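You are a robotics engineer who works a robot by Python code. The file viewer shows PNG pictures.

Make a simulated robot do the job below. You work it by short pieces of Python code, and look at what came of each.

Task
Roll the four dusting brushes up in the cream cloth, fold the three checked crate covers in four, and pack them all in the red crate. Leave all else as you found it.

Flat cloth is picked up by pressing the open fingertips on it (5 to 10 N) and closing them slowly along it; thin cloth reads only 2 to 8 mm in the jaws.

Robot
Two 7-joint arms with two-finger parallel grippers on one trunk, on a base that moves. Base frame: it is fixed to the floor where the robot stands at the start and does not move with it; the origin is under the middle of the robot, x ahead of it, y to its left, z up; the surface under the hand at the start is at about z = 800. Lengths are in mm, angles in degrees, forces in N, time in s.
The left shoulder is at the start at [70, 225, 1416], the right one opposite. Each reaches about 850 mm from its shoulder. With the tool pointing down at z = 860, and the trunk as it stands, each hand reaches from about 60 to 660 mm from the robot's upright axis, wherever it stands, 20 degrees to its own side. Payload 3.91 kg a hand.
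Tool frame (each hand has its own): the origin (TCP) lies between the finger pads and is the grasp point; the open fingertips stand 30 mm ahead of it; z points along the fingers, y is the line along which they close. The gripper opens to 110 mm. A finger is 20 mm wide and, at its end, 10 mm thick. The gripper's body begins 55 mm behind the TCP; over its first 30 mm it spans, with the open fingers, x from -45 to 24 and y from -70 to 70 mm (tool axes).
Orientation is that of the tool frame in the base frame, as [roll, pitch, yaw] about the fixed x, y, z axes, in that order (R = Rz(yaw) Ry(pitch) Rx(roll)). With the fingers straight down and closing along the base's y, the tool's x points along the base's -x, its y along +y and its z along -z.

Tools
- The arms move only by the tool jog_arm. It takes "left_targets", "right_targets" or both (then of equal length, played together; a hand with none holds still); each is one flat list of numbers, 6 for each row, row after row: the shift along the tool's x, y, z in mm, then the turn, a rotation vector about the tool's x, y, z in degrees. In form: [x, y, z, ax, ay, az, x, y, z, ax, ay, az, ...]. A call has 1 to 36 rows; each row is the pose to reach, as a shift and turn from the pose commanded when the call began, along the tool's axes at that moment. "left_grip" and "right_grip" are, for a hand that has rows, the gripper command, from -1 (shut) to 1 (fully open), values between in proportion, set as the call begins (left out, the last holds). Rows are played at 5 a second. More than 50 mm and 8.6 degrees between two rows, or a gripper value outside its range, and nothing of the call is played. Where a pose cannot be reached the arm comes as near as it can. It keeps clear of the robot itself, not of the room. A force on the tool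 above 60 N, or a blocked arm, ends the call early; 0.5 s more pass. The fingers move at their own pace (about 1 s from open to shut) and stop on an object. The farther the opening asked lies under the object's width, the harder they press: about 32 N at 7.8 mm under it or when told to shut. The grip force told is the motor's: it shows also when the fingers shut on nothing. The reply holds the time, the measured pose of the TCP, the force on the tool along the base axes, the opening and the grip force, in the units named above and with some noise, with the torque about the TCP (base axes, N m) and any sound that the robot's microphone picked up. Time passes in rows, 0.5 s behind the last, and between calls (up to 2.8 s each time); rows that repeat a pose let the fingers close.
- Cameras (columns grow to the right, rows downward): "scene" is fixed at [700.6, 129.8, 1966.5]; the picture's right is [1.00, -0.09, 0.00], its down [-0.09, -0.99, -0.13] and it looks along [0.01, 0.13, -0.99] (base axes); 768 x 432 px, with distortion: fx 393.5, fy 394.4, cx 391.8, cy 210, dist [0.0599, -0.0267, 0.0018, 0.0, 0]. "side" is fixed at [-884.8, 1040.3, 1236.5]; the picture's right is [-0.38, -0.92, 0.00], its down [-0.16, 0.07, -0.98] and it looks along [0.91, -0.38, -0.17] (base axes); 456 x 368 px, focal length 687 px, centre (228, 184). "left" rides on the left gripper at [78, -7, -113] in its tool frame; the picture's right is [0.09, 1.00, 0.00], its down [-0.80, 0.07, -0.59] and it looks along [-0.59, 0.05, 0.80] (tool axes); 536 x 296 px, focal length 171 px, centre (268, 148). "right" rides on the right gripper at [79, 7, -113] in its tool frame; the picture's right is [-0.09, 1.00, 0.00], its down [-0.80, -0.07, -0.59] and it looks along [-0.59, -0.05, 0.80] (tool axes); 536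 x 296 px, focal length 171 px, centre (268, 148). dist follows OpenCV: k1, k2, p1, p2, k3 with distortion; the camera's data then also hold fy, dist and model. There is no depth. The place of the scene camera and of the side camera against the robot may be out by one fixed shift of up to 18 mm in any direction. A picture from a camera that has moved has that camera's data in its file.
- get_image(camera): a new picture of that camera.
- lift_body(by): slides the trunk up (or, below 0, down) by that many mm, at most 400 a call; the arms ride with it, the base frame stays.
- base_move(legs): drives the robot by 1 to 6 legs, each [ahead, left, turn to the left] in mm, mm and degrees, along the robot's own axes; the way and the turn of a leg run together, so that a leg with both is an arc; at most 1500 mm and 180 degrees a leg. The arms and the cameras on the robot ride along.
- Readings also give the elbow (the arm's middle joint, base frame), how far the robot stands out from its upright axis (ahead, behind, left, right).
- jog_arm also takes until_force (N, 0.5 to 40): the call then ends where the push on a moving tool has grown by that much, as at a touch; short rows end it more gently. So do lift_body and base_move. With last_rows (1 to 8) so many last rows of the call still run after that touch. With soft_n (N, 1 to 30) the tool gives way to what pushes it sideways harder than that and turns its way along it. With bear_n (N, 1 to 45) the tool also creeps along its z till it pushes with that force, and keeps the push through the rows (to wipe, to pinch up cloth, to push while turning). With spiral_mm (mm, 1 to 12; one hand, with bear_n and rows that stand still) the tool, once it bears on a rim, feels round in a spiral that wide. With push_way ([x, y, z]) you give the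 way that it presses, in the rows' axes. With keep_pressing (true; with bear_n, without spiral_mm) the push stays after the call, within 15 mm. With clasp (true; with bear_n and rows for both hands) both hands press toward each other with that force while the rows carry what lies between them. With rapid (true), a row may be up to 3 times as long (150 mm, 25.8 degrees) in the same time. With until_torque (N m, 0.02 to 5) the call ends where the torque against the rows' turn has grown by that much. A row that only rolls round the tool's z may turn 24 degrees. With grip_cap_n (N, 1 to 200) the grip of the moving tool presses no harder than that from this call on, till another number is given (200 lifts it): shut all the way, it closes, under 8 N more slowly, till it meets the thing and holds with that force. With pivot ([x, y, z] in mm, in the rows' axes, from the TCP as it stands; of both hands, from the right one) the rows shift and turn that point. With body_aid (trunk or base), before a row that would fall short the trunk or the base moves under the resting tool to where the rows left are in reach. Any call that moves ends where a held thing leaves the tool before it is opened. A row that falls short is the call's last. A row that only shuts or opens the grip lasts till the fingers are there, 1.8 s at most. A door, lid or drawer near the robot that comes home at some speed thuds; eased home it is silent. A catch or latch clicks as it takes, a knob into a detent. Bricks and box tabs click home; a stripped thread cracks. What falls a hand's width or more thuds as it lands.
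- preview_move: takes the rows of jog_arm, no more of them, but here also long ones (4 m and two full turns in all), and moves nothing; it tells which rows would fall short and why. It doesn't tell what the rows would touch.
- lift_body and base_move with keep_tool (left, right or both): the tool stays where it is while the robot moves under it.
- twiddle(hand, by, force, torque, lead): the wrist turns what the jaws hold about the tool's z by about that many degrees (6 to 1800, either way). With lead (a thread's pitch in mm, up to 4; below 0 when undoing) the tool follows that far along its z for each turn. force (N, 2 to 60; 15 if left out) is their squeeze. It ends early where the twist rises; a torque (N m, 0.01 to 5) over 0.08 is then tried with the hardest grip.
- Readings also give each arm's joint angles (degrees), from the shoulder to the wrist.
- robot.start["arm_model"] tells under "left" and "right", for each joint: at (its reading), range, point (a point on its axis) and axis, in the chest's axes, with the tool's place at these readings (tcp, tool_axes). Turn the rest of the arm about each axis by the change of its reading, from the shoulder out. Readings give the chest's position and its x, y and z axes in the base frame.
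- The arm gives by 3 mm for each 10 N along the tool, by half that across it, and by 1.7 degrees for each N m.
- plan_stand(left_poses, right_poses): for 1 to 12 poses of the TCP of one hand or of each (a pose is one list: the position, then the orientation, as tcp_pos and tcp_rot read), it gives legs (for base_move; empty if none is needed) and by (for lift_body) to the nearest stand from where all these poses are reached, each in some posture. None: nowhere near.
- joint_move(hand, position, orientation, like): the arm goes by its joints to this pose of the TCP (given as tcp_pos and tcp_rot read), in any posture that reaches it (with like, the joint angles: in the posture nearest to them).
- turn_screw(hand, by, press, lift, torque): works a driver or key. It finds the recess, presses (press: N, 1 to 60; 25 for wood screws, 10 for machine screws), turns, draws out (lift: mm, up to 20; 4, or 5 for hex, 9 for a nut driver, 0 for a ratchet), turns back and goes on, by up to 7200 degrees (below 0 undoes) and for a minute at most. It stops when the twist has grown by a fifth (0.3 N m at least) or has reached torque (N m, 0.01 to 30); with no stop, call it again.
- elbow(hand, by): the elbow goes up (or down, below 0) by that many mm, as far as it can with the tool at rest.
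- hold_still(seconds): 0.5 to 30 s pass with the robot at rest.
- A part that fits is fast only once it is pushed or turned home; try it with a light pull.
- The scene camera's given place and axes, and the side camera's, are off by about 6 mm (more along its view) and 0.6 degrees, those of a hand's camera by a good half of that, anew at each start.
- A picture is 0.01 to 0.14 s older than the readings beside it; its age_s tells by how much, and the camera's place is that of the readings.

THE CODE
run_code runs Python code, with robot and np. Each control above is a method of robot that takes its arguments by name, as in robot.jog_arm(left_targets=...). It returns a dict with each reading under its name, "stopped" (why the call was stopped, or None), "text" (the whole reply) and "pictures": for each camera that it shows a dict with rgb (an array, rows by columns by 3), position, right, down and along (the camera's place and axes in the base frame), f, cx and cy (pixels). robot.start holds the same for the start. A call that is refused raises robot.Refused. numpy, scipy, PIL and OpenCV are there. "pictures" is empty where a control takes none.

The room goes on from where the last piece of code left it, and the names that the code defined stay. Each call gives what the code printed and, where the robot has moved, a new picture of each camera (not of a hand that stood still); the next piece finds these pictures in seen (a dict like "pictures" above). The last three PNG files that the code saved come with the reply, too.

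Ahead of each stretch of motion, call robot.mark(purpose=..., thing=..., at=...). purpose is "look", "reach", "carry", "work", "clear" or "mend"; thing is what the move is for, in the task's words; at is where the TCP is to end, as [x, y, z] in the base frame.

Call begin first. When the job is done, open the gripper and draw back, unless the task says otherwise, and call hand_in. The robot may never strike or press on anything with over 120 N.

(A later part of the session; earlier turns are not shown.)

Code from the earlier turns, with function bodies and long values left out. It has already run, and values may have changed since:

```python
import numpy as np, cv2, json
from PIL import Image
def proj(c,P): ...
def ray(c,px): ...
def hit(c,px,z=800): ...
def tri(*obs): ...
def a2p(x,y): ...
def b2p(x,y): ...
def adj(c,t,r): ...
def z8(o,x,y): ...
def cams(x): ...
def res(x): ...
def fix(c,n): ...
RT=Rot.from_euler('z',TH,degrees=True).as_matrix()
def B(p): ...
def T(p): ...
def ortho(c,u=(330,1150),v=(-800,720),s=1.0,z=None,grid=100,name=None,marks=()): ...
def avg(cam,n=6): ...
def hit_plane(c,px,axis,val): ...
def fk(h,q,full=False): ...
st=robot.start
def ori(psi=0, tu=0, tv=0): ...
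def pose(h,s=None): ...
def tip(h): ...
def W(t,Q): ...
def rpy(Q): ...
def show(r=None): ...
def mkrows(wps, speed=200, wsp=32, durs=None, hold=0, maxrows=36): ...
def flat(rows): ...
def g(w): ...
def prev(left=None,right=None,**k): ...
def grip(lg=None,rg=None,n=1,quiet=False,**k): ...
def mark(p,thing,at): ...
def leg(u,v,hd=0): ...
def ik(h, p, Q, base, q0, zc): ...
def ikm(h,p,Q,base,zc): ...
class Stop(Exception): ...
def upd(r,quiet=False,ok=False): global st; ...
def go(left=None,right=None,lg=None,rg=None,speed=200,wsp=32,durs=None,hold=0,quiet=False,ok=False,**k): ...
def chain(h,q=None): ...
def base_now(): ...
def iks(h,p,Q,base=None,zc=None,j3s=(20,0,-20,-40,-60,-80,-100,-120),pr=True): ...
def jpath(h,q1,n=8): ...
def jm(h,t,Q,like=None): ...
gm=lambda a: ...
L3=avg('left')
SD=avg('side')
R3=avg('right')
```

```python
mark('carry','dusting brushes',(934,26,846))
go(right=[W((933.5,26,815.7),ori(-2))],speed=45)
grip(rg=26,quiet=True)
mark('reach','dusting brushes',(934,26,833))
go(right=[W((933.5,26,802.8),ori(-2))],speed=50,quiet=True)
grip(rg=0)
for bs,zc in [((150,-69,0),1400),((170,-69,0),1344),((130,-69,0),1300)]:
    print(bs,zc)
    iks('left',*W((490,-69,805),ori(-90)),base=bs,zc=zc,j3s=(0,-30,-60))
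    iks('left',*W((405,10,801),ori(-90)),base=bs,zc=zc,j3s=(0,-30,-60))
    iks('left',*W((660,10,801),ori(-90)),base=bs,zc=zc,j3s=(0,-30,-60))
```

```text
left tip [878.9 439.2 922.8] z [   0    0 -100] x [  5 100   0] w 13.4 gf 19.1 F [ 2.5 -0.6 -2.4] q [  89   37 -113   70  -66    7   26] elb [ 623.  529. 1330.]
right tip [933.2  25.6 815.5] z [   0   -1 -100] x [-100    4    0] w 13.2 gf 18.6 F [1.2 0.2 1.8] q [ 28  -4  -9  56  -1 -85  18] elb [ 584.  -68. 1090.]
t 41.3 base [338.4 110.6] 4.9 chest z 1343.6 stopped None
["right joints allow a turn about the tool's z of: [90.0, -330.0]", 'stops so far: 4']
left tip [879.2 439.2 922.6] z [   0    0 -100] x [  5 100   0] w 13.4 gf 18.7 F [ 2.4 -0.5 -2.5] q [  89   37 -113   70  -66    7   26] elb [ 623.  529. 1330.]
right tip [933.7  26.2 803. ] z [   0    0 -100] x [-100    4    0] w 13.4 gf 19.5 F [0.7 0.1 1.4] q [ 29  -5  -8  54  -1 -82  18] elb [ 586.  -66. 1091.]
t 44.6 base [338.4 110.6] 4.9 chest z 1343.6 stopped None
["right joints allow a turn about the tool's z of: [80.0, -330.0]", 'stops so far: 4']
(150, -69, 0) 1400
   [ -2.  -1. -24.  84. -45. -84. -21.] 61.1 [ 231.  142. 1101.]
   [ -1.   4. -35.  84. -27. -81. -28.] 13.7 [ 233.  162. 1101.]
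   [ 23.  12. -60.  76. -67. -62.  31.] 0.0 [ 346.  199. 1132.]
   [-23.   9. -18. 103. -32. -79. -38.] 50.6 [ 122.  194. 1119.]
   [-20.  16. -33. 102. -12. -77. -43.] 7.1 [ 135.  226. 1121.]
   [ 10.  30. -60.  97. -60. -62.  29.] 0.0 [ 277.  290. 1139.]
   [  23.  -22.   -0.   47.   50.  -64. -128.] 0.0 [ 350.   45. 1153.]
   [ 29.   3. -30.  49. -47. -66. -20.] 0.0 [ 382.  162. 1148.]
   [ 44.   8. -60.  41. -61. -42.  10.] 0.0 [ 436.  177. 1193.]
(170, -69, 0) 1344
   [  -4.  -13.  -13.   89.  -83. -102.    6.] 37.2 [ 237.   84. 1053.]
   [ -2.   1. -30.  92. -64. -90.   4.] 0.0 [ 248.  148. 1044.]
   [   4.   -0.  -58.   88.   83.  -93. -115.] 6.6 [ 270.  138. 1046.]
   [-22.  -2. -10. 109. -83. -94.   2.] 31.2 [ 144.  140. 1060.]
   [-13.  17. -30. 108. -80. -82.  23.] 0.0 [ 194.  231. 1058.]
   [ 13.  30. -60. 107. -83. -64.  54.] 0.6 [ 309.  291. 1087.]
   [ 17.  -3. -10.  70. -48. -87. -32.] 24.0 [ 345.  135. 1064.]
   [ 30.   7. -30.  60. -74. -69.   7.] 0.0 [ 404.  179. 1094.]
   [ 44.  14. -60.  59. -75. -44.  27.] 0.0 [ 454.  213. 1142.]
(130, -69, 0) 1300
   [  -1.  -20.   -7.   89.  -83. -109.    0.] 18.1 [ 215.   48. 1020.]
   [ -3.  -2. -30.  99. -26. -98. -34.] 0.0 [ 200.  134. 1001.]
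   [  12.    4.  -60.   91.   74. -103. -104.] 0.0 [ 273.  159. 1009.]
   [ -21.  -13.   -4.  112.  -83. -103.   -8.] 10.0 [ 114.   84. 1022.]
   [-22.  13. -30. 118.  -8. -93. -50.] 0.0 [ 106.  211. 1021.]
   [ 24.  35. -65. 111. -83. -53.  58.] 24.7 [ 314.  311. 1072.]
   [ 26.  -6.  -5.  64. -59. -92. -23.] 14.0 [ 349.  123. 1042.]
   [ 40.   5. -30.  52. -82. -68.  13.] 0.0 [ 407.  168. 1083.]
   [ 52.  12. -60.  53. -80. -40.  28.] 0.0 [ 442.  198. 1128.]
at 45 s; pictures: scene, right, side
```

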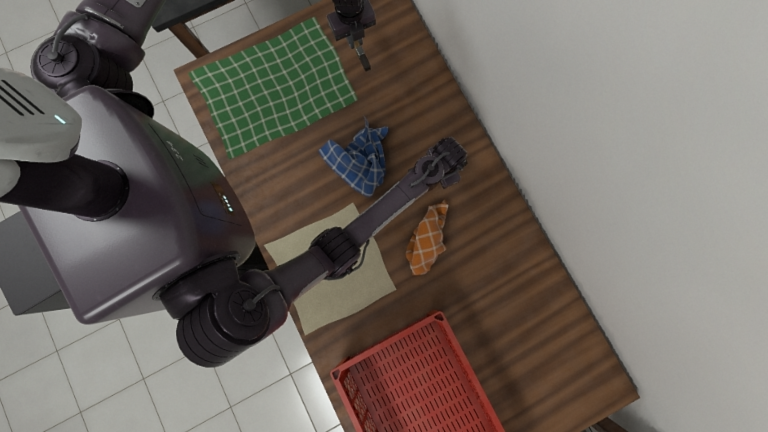

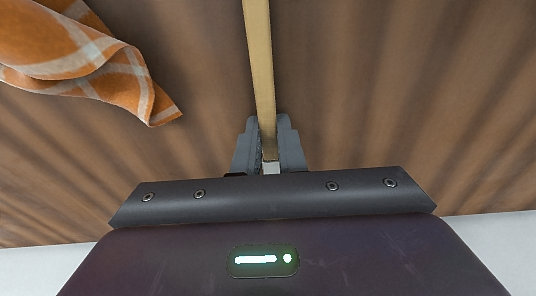

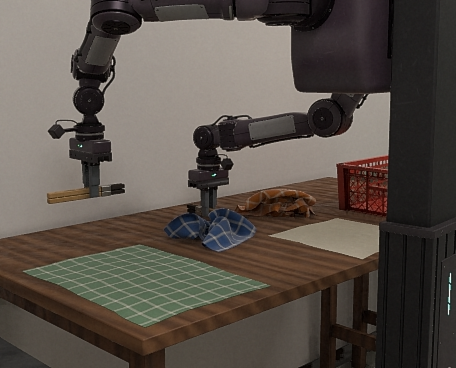

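```python
for bs,zc in [((110,-69,0),1390)]:
    print(bs,zc)
    for t,Q in [((490,-82,805),ori(-90)),((405,16,801),ori(-90)),((520,16,830),ori(-90,35)),((655,16,801),ori(-90)),((450,16,810),ori(-90,-35))]:
        print(t);iks('left',*W(t,Q),base=bs,zc=zc,j3s=(-45,-65,-85,-105))
```

```text
(110, -69, 0) 1390
(490, -82, 805)
   [ 19.   4. -45.  70. -61. -71.  13.] 0.0 [ 290.  163. 1111.]
   [ 33.   8. -65.  68. -69. -55.  35.] 0.0 [ 349.  180. 1144.]
   [ 45.   9. -85.  69. -67. -39.  49.] 0.0 [ 394.  183. 1182.]
   [  58.    7. -105.   70.  -61.  -24.   62.] 0.0 [ 432.  170. 1227.]
(405, 16, 801)
   [  5.  24. -45.  94. -66. -67.  20.] 0.0 [ 220.  265. 1114.]
   [ 21.  30. -65.  94. -67. -56.  37.] 0.0 [ 283.  289. 1143.]
   [ 36.  32. -85.  94. -63. -45.  49.] 0.0 [ 339.  294. 1178.]
   [  52.   29. -105.   96.  -57.  -36.   60.] 0.0 [ 390.  283. 1219.]
(520, 16, 830)
   [-12.  17. -45.  98.  33. -47. -73.] 0.0 [ 133.  231. 1104.]
   [  3.  30. -65.  98.  30. -55. -48.] 0.0 [ 205.  291. 1124.]
   [ 21.  37. -85.  99.  21. -60. -22.] 0.0 [ 274.  318. 1157.]
   [  41.   37. -105.  100.    6.  -62.    7.] 0.0 [ 342.  319. 1199.]
(655, 16, 801)
   [ 44.   3. -45.  32. -55. -51.  -7.] 0.0 [ 400.  155. 1187.]
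   [ 52.   2. -65.  27. -60. -34.   7.] 0.0 [ 421.  148. 1212.]
   [ 57.   1. -85.  26. -61. -17.  19.] 0.0 [ 433.  139. 1230.]
   [  62.   -0. -105.   29.  -58.   -1.   32.] 0.0 [ 442.  134. 1245.]
(450, 16, 810)
   [ 48.  -8. -43.   3. -83. -49.   4.] 20.4 [ 409.  101. 1204.]
   [ 49.  -9. -62.   3. -83. -29.   9.] 29.8 [ 408.   88. 1206.]
   [ 52.   8. -92.  44. -83.   0.  36.] 22.8 [ 417.  175. 1208.]
   [  57.    2. -105.   38.  -82.   13.   36.] 0.0 [ 429.  147. 1223.]
at 45 s; pictures: none, as the robot has not moved
```

```python
mark('carry','dusting brushes',(720,-205,935))
go(right=[W((925,26,862),ori(-2))],speed=130,quiet=True)
upd(robot.lift_body(by=45),quiet=True)
upd(robot.base_move(legs=[leg(130,-69,0)]))
SC=avg('scene');ortho(SC,(350,750),(-300,150),3,grid=50,name='a.png')
o=iks('right',*W((560,-230,900),ori(90)),j3s=(-60,-75,-90));jpath('right',o[1][0])
prev(left=[W((560,0,900),ori(-90)),W((487.5,-82,830),ori(-90))])
```

```text
left tip [689.  214.9 968.1] z [   0    0 -100] x [13 99  0] w 13.4 gf 19.4 F [ 4.  -0.4 -1.1] q [  88   37 -113   70  -66    7   26] elb [ 441.  325. 1374.]
right tip [ 701.  -201.4  907. ] z [   0    0 -100] x [-99  11   0] w 13.4 gf 18.7 F [-0.1  0.1  0.3] q [ 25  -4  -9  68  -3 -93  20] elb [ 342. -268. 1128.]
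t 49.4 base [126.1 -70.2] 0.4 chest z 1388.9 stopped None
['stops so far: 4']
   [ 43.  37. -63.  90. -83. -36.  42.] 9.1 [ 376. -460. 1210.]
   [ 52.  38. -75.  90. -80. -29.  46.] 0.0 [ 398. -463. 1239.]
   [ 62.  39. -90.  92. -73. -22.  51.] 0.0 [ 418. -466. 1274.]
0.0 elb [ 343. -271. 1127.] wr [ 697. -204. 1129.] tip [ 698. -204.  909.] z [   0.    0. -100.]
0.12 elb [ 358. -295. 1134.] wr [ 698. -183. 1161.] tip [ 752. -198.  949.] z [ 25.  -7. -97.]
0.25 elb [ 371. -320. 1144.] wr [ 689. -164. 1181.] tip [ 784. -178.  983.] z [ 43.  -6. -90.]
0.38 elb [ 382. -345. 1156.] wr [ 673. -150. 1187.] tip [ 792. -150. 1002.] z [ 54.   0. -84.]
0.5 elb [ 391. -369. 1170.] wr [ 653. -145. 1182.] tip [ 777. -126. 1001.] z [ 56.   8. -82.]
0.62 elb [ 397. -394. 1185.] wr [ 631. -151. 1169.] tip [ 742. -118.  982.] z [ 50.  15. -85.]
0.75 elb [ 400. -418. 1202.] wr [ 608. -168. 1152.] tip [ 691. -132.  952.] z [ 38.  16. -91.]
0.88 elb [ 401. -441. 1220.] wr [ 584. -195. 1134.] tip [ 629. -171.  920.] z [ 21.  11. -97.]
1.0 elb [ 397. -464. 1238.] wr [ 559. -231. 1118.] tip [ 558. -231.  898.] z [  -0.   -0. -100.]
12 rows: every row is in reach
at 49 s; pictures: scene, right, left, side, a.png
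```

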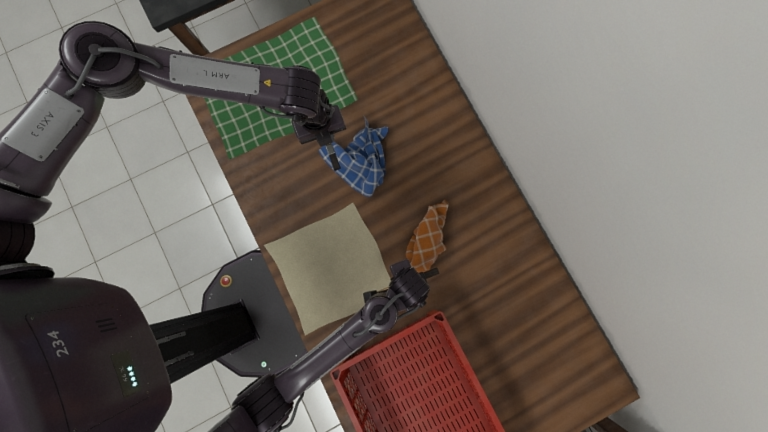

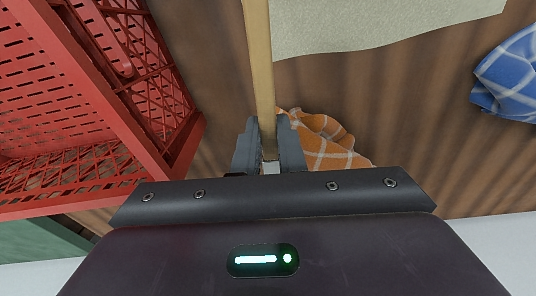

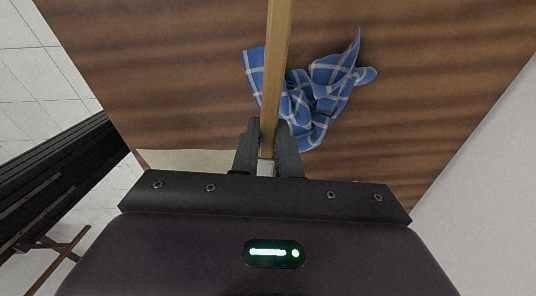

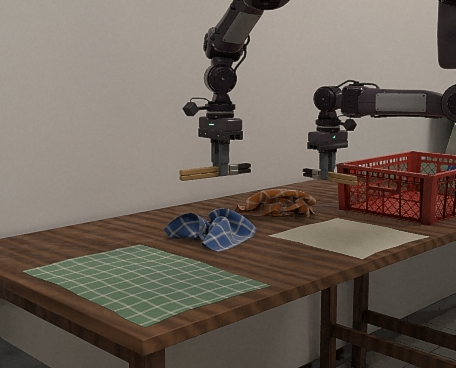

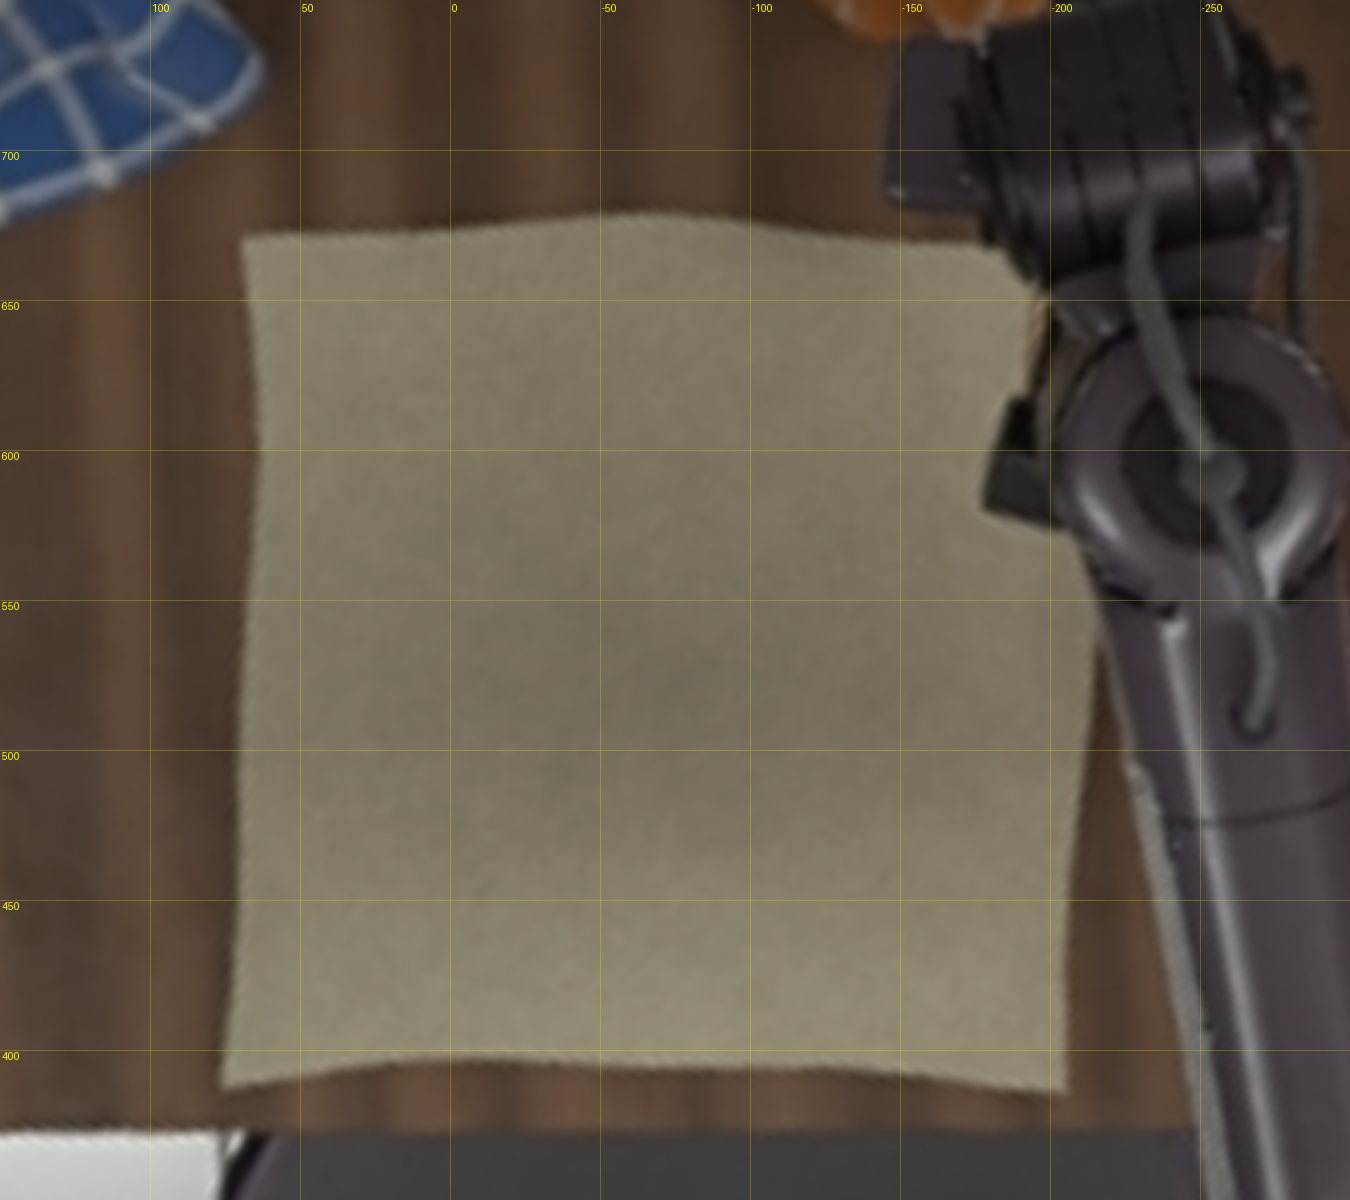

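```python
def jpath(h,q1,n=8,pt=None):
    q0=np.array(st[h+'_joint angles']);C=RT.T@np.array(st['chest axes']).T
    for s in np.linspace(0,1,n+1):
        q=q0+(np.array(q1)-q0)*s;c=chain(h,q);Q=C@fk(h,q)[1];d=Q[:,2]
        print(round(s,2),'elb',c[3].round(),'wr',c[5].round(),'tip',(c[7]+30*d).round(),'z',(d*100).round(),'' if pt is None else [(c[7]+Q@p).round() for p in pt])
o=iks('right',*W((520,-65,865),ori(90)),j3s=(-70,-85));jpath('right',o[1][0],pt=[(106,0,30),(-85,0,30)]);qq=o[1][0]
```

```text
[ 43.  11. -70.  75. -83. -46.  54.] 0.9 [ 405. -332. 1174.]
   [ 53.  12. -85.  77. -77. -35.  60.] 0.0 [ 436. -337. 1210.]
0.0 elb [ 343. -271. 1127.] wr [ 697. -204. 1129.] tip [ 698. -204.  909.] z [   0.   -0. -100.] [array([ 593., -192.,  908.]), array([ 783., -213.,  909.])]
0.12 elb [ 358. -278. 1135.] wr [ 694. -152. 1157.] tip [ 741. -160.  942.] z [ 21.  -4. -98.] [array([ 638., -172.,  920.]), array([ 823., -151.,  960.])]
0.25 elb [ 372. -285. 1144.] wr [ 678. -106. 1174.] tip [ 761. -106.  970.] z [ 38.  -0. -93.] [array([ 668., -142.,  932.]), array([ 835.,  -78., 1000.])]
0.38 elb [ 385. -293. 1153.] wr [ 654.  -68. 1178.] tip [757. -51. 984.] z [ 47.   8. -88.] [array([ 680., -107.,  938.]), array([ 819.,   -5., 1021.])]
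0.5 elb [ 397. -301. 1163.] wr [ 626.  -41. 1171.] tip [730.  -4. 981.] z [ 47.  17. -86.] [array([671., -78., 934.]), array([ 777.,   56., 1019.])]
0.62 elb [ 408. -310. 1174.] wr [ 595.  -28. 1155.] tip [686.  24. 961.] z [ 41.  23. -88.] [array([645., -64., 918.]), array([718.,  95., 995.])]
0.75 elb [ 418. -319. 1185.] wr [ 566.  -28. 1133.] tip [631.  24. 929.] z [ 29.  24. -93.] [array([606., -74., 896.]), array([651., 103., 955.])]
0.88 elb [ 427. -328. 1196.] wr [ 540.  -41. 1108.] tip [573.  -6. 893.] z [ 15.  16. -98.] [array([ 562., -110.,  874.]), array([582.,  77., 907.])]
1.0 elb [ 435. -338. 1208.] wr [ 519.  -66. 1083.] tip [518. -66. 863.] z [  -0.   -0. -100.] [array([ 518., -172.,  863.]), array([518.,  19., 863.])]
at 49 s; pictures: none, as the robot has not moved
```

```python
mark('carry','dusting brushes onto the cream cloth',(488,-82,836))
go(left=[W((560,20,905),ori(-91)),W((489,-80,828),ori(-90))],speed=250)
go(left=[W((487.5,-82,805),ori(-90))],speed=45)
```

```text
left tip [488.8 -81.3 827.6] z [   0    0 -100] x [  0 100   0] w 13.4 gf 19.1 F [ 2.7 -0.6  0.1] q [  65    7 -112   80  -61  -21   72] elb [ 461.  175. 1255.]
right tip [ 701.2 -201.9  906.8] z [   0    0 -100] x [-99  11   0] w 13.4 gf 19.5 F [0.4 1.1 0.3] q [ 26  -4  -9  68  -3 -93  20] elb [ 342. -268. 1128.]
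t 51.9 base [126.2 -70.2] 0.4 chest z 1389.6 stopped None
["left joints allow a turn about the tool's z of: [270.0, -270.0]", 'stops so far: 4']
left tip [487.7 -81.6 805.8] z [   0    1 -100] x [  0 100   1] w 13.4 gf 19.4 F [ 3.6 -1.3 -1.9] q [  62    5 -113   75  -59  -20   70] elb [ 455.  165. 1244.]
right tip [ 701.1 -201.8  906.9] z [   0    0 -100] x [-99  11   0] w 13.4 gf 18.9 F [0.4 1.2 0.3] q [ 26  -4  -9  68  -3 -93  20] elb [ 342. -268. 1128.]
t 53.3 base [126.2 -70.2] 0.4 chest z 1389.6 stopped None
["left joints allow a turn about the tool's z of: [260.0, -260.0]", 'stops so far: 4']
at 53 s; pictures: scene, left, side
```

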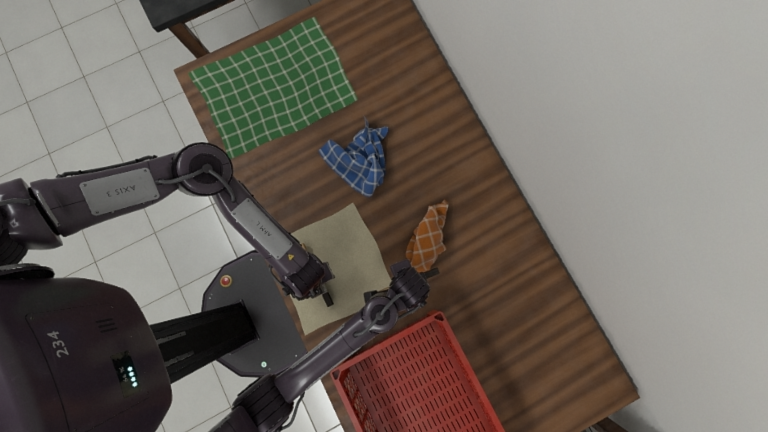

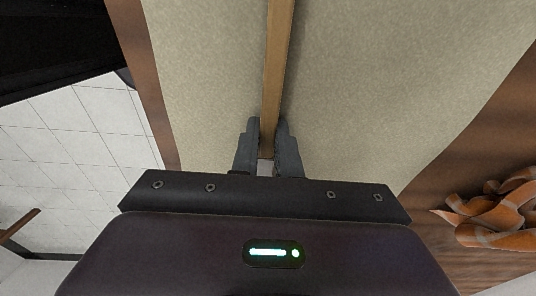

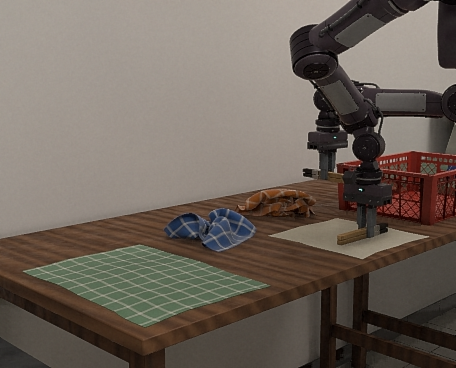

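```python
mark('clear','dusting brushes',(420,130,900))
go(left=[W((487.7,-81.6,804.3),ori(-90))],lg=32,hold=1,quiet=True)
go(left=[W((487.7,-72,850),ori(-90)),W((420,140,875),ori(-90))],speed=220,quiet=True)
mark('carry','dusting brushes onto the cream cloth',(516,-59,880))
jm('right',(517,-60,852),ori(90),qq)
R3=avg('right');SC=avg('scene')
Image.fromarray(R3['rgb']).crop((118,0,418,200)).resize((1500,1000),Image.BICUBIC).save('a.png')
ortho(R3,(430,570),(-200,60),5,z=827,grid=50,name='b.png')
```

```text
Traceback (most recent call last):
  File "code32", line 6, in <module>
    jm('right',(517,-60,852),ori(90),qq)
    ~~^^^^^^^^^^^^^^^^^^^^^^^^^^^^^^^^^^
  File "code16", line 11, in jm
    return upd(robot.joint_move(hand=h,position=[float(a) for a in B(p)],orientation=[float(a) for a in rpy(Q)],**k))
               ~~~~~~~~~~~~~~~~^^^^^^^^^^^^^^^^^^^^^^^^^^^^^^^^^^^^^^^^^^^^^^^^^^^^^^^^^^^^^^^^^^^^^^^^^^^^^^^^^^^^^
Refused: it found no way there; nothing moved
at 56 s; pictures: scene, left, side
```

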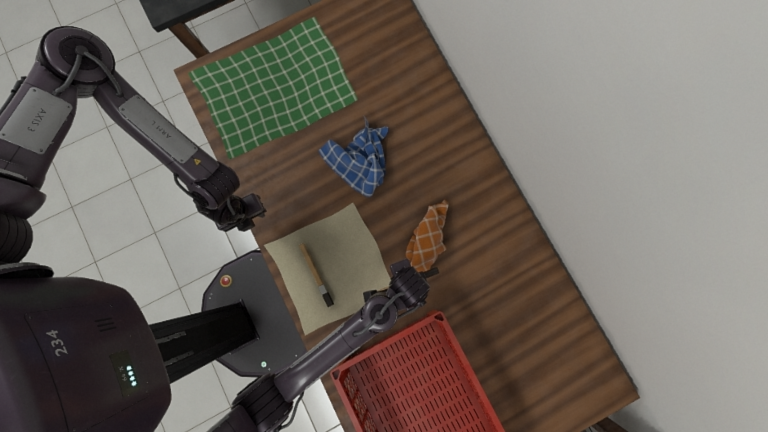

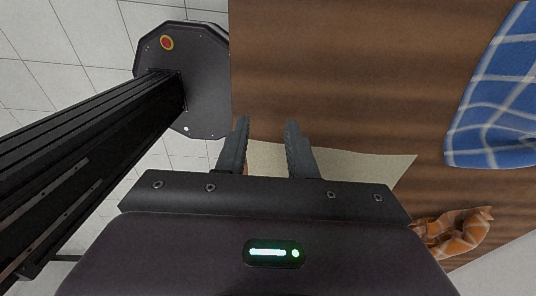

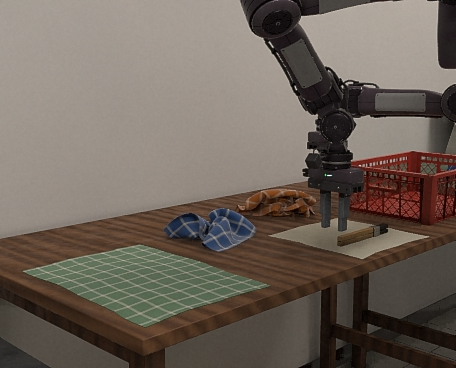

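```python
show()
prev(right=[W((620,-130,885),ori(35)),W((519,-60,850),ori(90))],wsp=40)
prev(right=[W((620,-130,885),ori(35)),W((519,-60,850),ori(90)),W((516,-60,805),ori(90))],wsp=40)
```

```text
left tip [418.2 140.1 874.8] z [   1    0 -100] x [ -1 100   0] w 32.3 gf 0.0 F [ 0.5 -0.3  0.8] q [  73   53 -121  118  -52  -29   58] elb [ 375.  386. 1322.]
right tip [ 701.  -200.9  907. ] z [   0    0 -100] x [-99  11   0] w 13.4 gf 19.1 F [ 0.7  0.8 -0.3] q [ 26  -4  -9  67  -3 -93  19] elb [ 343. -268. 1128.]
t 56.3 base [126.2 -70.1] 0.4 chest z 1389.0 stopped None
["left joints allow a turn about the tool's z of: [240.0, -120.0]", 'stops so far: 4']
15 rows: every row is in reach
19 rows: every row is in reach
at 56 s; pictures: scene, side
```

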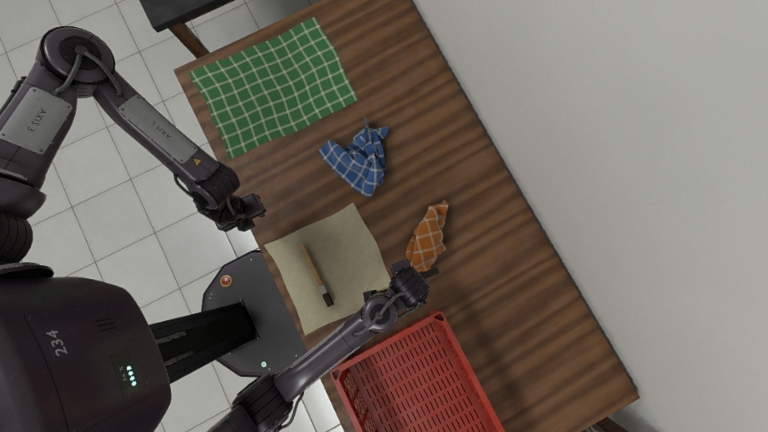

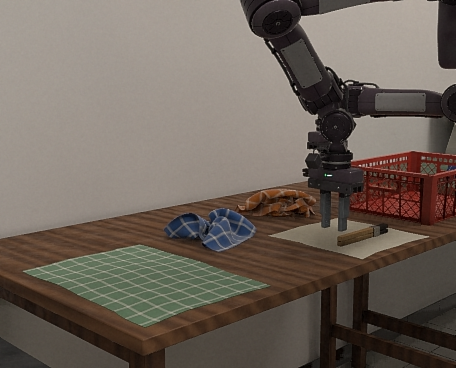

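```python
mark('carry','dusting brushes onto the cream cloth',(516,-59,880))
go(right=[W((640,-140,868),ori(15)),W((519,-59,845),ori(90))],wsp=40)
R3=avg('right');SC=avg('scene')
Image.fromarray(R3['rgb']).crop((118,0,418,200)).resize((1500,1000),Image.BICUBIC).save('a.png')
ortho(R3,(430,570),(-200,60),5,z=827,grid=50,name='b.png')
```

```text
left tip [418.5 140.6 874.5] z [   1    0 -100] x [ -1 100   0] w 32.3 gf 0.0 F [ 0.9 -0.1  0.4] q [  73   53 -121  118  -53  -29   58] elb [ 376.  385. 1322.]
right tip [518.6 -59.1 844.6] z [   0    0 -100] x [   0 -100    0] w 13.4 gf 19.1 F [ 1.1 -1.4  0.4] q [  6  -2 -30  83 -41 -88 -19] elb [ 245. -273. 1093.]
t 59.7 base [126.2 -70.2] 0.4 chest z 1389.0 stopped None
["right joints allow a turn about the tool's z of: [200.0, -270.0]", 'stops so far: 4']
at 60 s; pictures: scene, right, side, a.png, b.png
```

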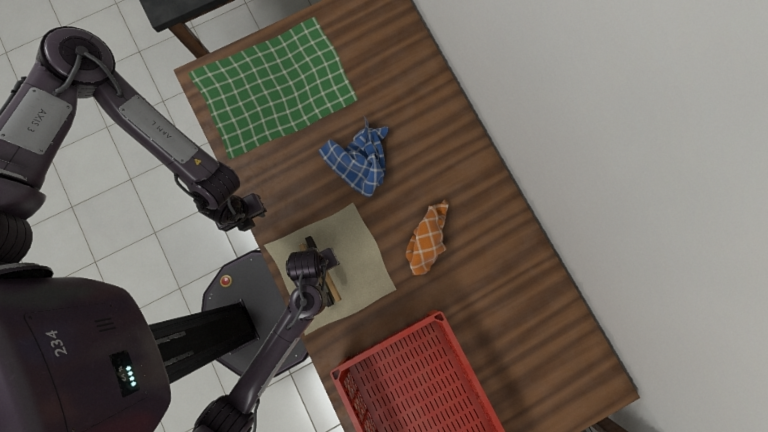

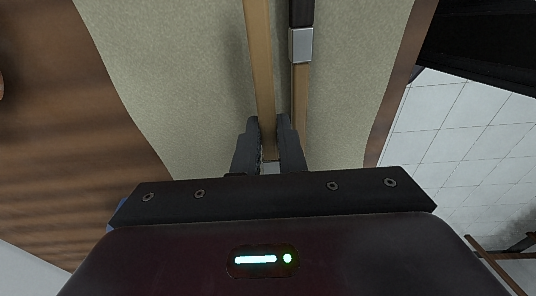

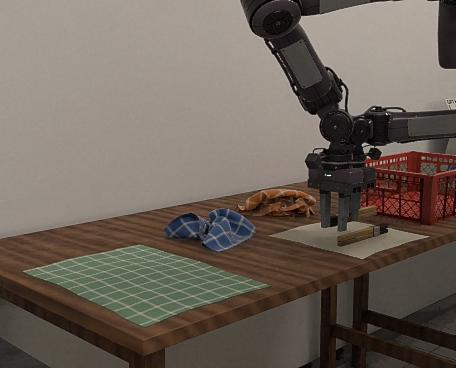

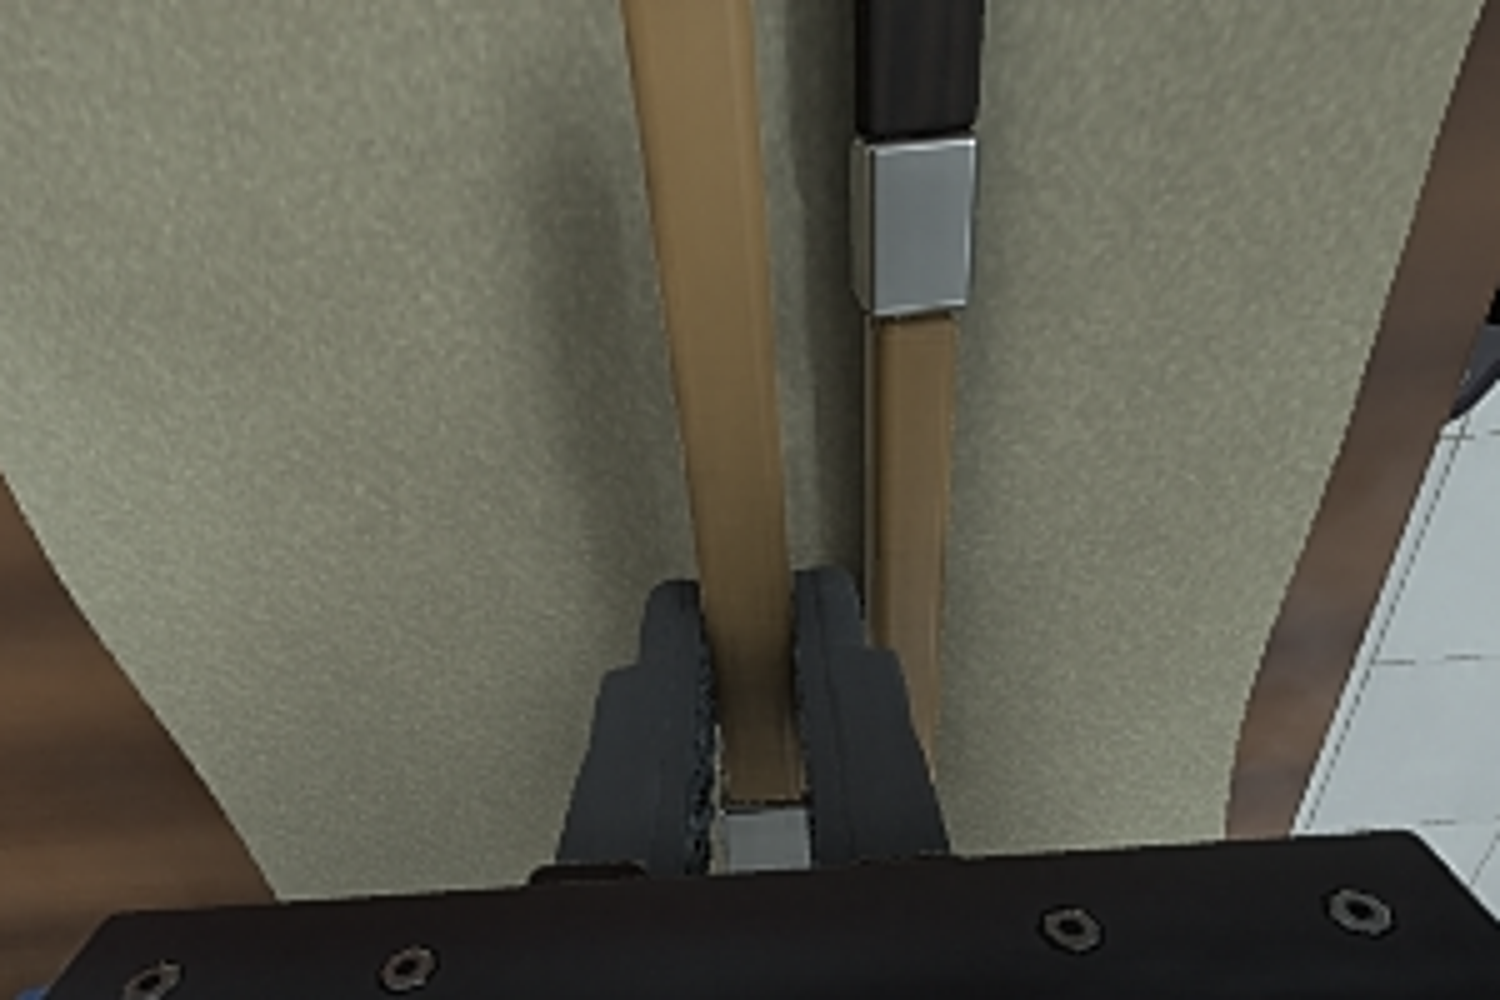

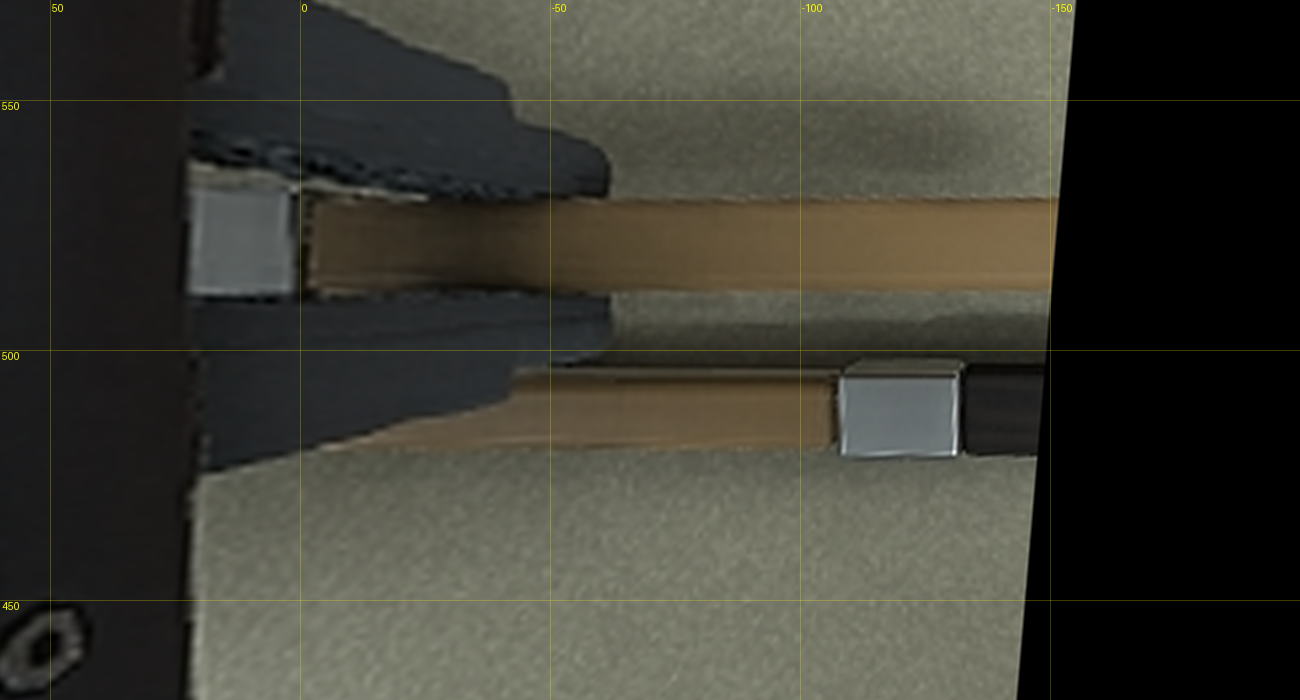

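```python
go(right=[W((516,-64,830),ori(90)),W((516,-64,804.3),ori(90))],speed=55)
grip(rg=18.5,quiet=True)
mark('work','dusting brushes, pushed together',(502,-71,837))
go(right=[W((516,-65,836),ori(90))],speed=80,quiet=True)
go(right=[W((502,-71,835),ori(90))],rg=58,speed=30,quiet=True)
go(right=[W((502,-71,806.5),ori(90))],speed=70)
R3=avg('right')
Image.fromarray(R3['rgb']).crop((118,0,418,200)).resize((1500,1000),Image.BICUBIC).save('a.png')
```

```text
left tip [418.6 140.5 874.5] z [   1    0 -100] x [ -1 100   0] w 32.3 gf 0.1 F [ 1.1 -0.1  0.4] q [  73   53 -121  118  -53  -29   58] elb [ 376.  386. 1322.]
right tip [516.2 -63.5 804.4] z [   0    0 -100] x [  -1 -100    0] w 13.4 gf 19.1 F [0.8 0.3 1.3] q [  8   1 -35  77 -37 -80 -18] elb [ 255. -290. 1094.]
t 61.3 base [126.2 -70.2] 0.4 chest z 1389.0 stopped None
["right joints allow a turn about the tool's z of: [150.0, -260.0]", 'stops so far: 4']
left tip [418.5 140.6 874.5] z [   1    0 -100] x [ -1 100   0] w 32.3 gf 0.0 F [ 1.  -0.1  0.3] q [  73   53 -121  118  -53  -29   58] elb [ 376.  386. 1322.]
right tip [502.4 -71.4 806.2] z [   0    0 -100] x [  -1 -100    0] w 58.3 gf 0.0 F [0.1 0.5 1.9] q [  6   3 -34  80 -38 -81 -18] elb [ 242. -297. 1092.]
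t 65.6 base [126.2 -70.2] 0.4 chest z 1389.0 stopped None
["right joints allow a turn about the tool's z of: [170.0, -260.0]", 'stops so far: 4']
at 66 s; pictures: scene, right, side, a.png
```

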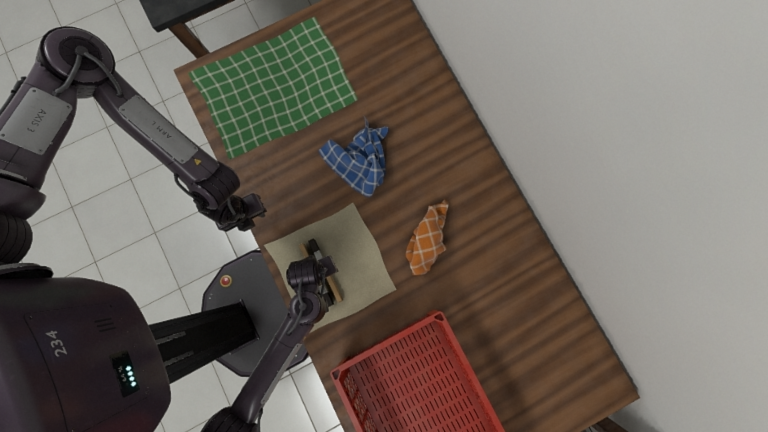

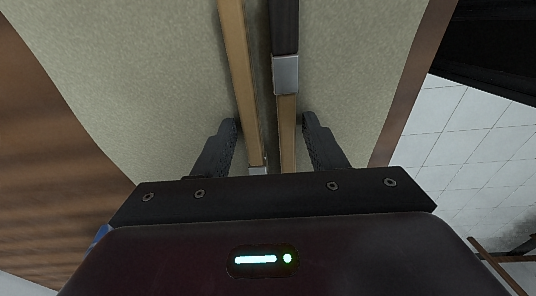

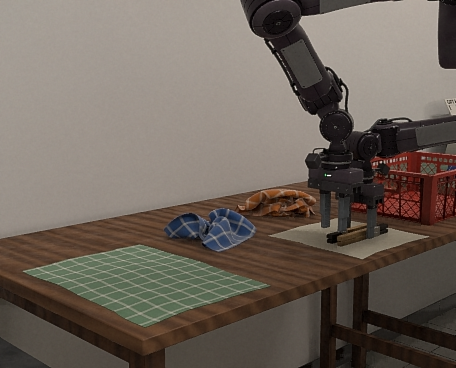

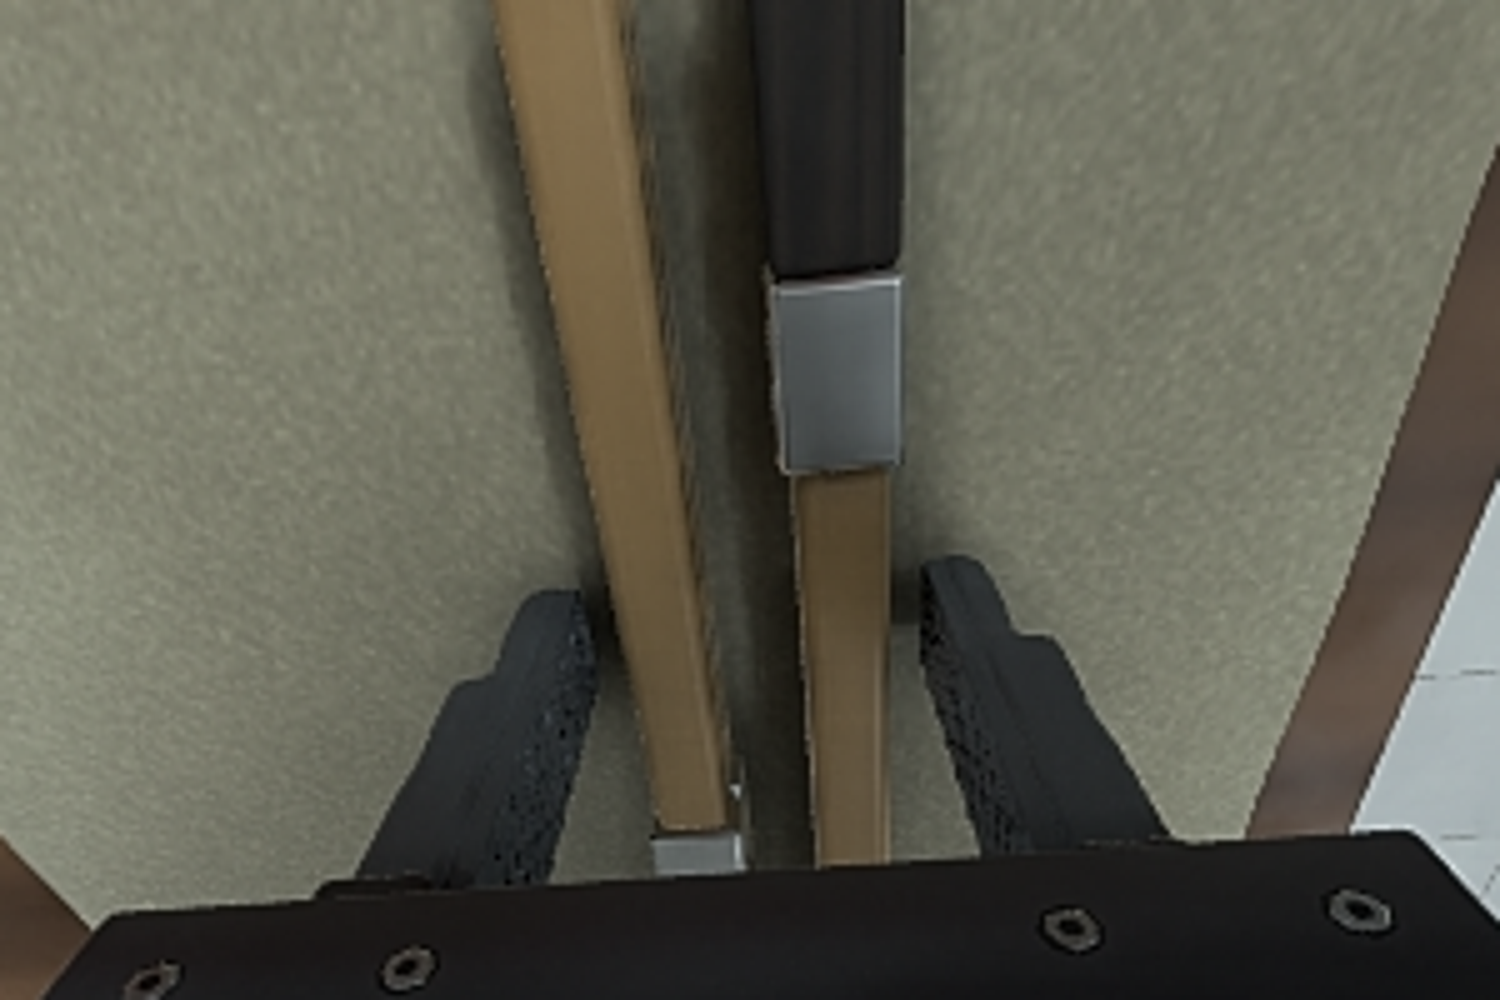

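```python
grip(rg=0,grip_cap_n=5)
mark('reach','near edge of the cream cloth',(418,-156,850))
grip(rg=40,quiet=True)
go(right=[W((500,-75,850),ori(90)),W((440,-145,855),ori(90)),W((416,-156,822),ori(90))],left=[W((419,110,870),ori(-90)),W((420,40,850),ori(-90)),W((421,14,822),ori(-90))],lg=38,speed=150)
upd(robot.elbow(hand='right',by=110))
R3=avg('right');L3=avg('left');SC=avg('scene')
w=Image.new('RGB',(1500,1200))
w.paste(ortho(L3,(370,530),(-220,100),3.75,z=802,grid=50),(0,0));w.paste(ortho(R3,(370,530),(-240,80),3.75,z=802,grid=50),(0,600));w.save('a.png')
```

```text
left tip [418.6 140.5 874.5] z [   1    0 -100] x [ -1 100   0] w 32.3 gf 0.1 F [ 1.1 -0.   0.3] q [  73   53 -121  118  -53  -29   58] elb [ 376.  386. 1322.]
right tip [502.  -71.8 806.8] z [  -1    0 -100] x [  -1 -100    0] w 29.7 gf 6.8 F [ 0.1 -0.5  0. ] q [  6   2 -34  80 -38 -82 -18] elb [ 241. -295. 1092.]
t 70.7 base [126.2 -70.2] 0.4 chest z 1389.0 stopped None
["right joints allow a turn about the tool's z of: [170.0, -260.0]", 'stops so far: 4']
left tip [420.8  13.4 822.6] z [   0    0 -100] x [  0 100   0] w 38.5 gf 0.1 F [ 0.8  0.  -1.8] q [  64   25 -116  100  -56  -30   71] elb [ 438.  269. 1256.]
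right tip [ 416.1 -156.5  821.5] z [   0    0 -100] x [   0 -100    0] w 39.6 gf 0.0 F [-0.  -0.1  0.1] q [-15  13 -24 103 -45 -82 -18] elb [ 139. -354. 1100.]
t 74.2 base [126.2 -70.2] 0.4 chest z 1388.4 stopped None
["left joints allow a turn about the tool's z of: [260.0, -300.0]", "right joints allow a turn about the tool's z of: [260.0, -260.0]", 'stops so far: 4']
left tip [420.3  13.  822.1] z [   0    0 -100] x [  0 100   0] w 38.5 gf 0.0 F [-0.3 -0.2 -2.1] q [  63   25 -116  100  -56  -30   71] elb [ 438.  268. 1256.]
right tip [ 415.7 -156.3  821. ] z [   0    0 -100] x [   0 -100    0] w 39.6 gf 0.1 F [1.2 0.1 0.3] q [ 46  33 -95 100 -64 -41  60] elb [ 385. -437. 1205.]
t 76.8 base [126.2 -70.2] 0.4 chest z 1388.9 stopped None
['stops so far: 4']
at 77 s; pictures: scene, right, left, side, a.png
```

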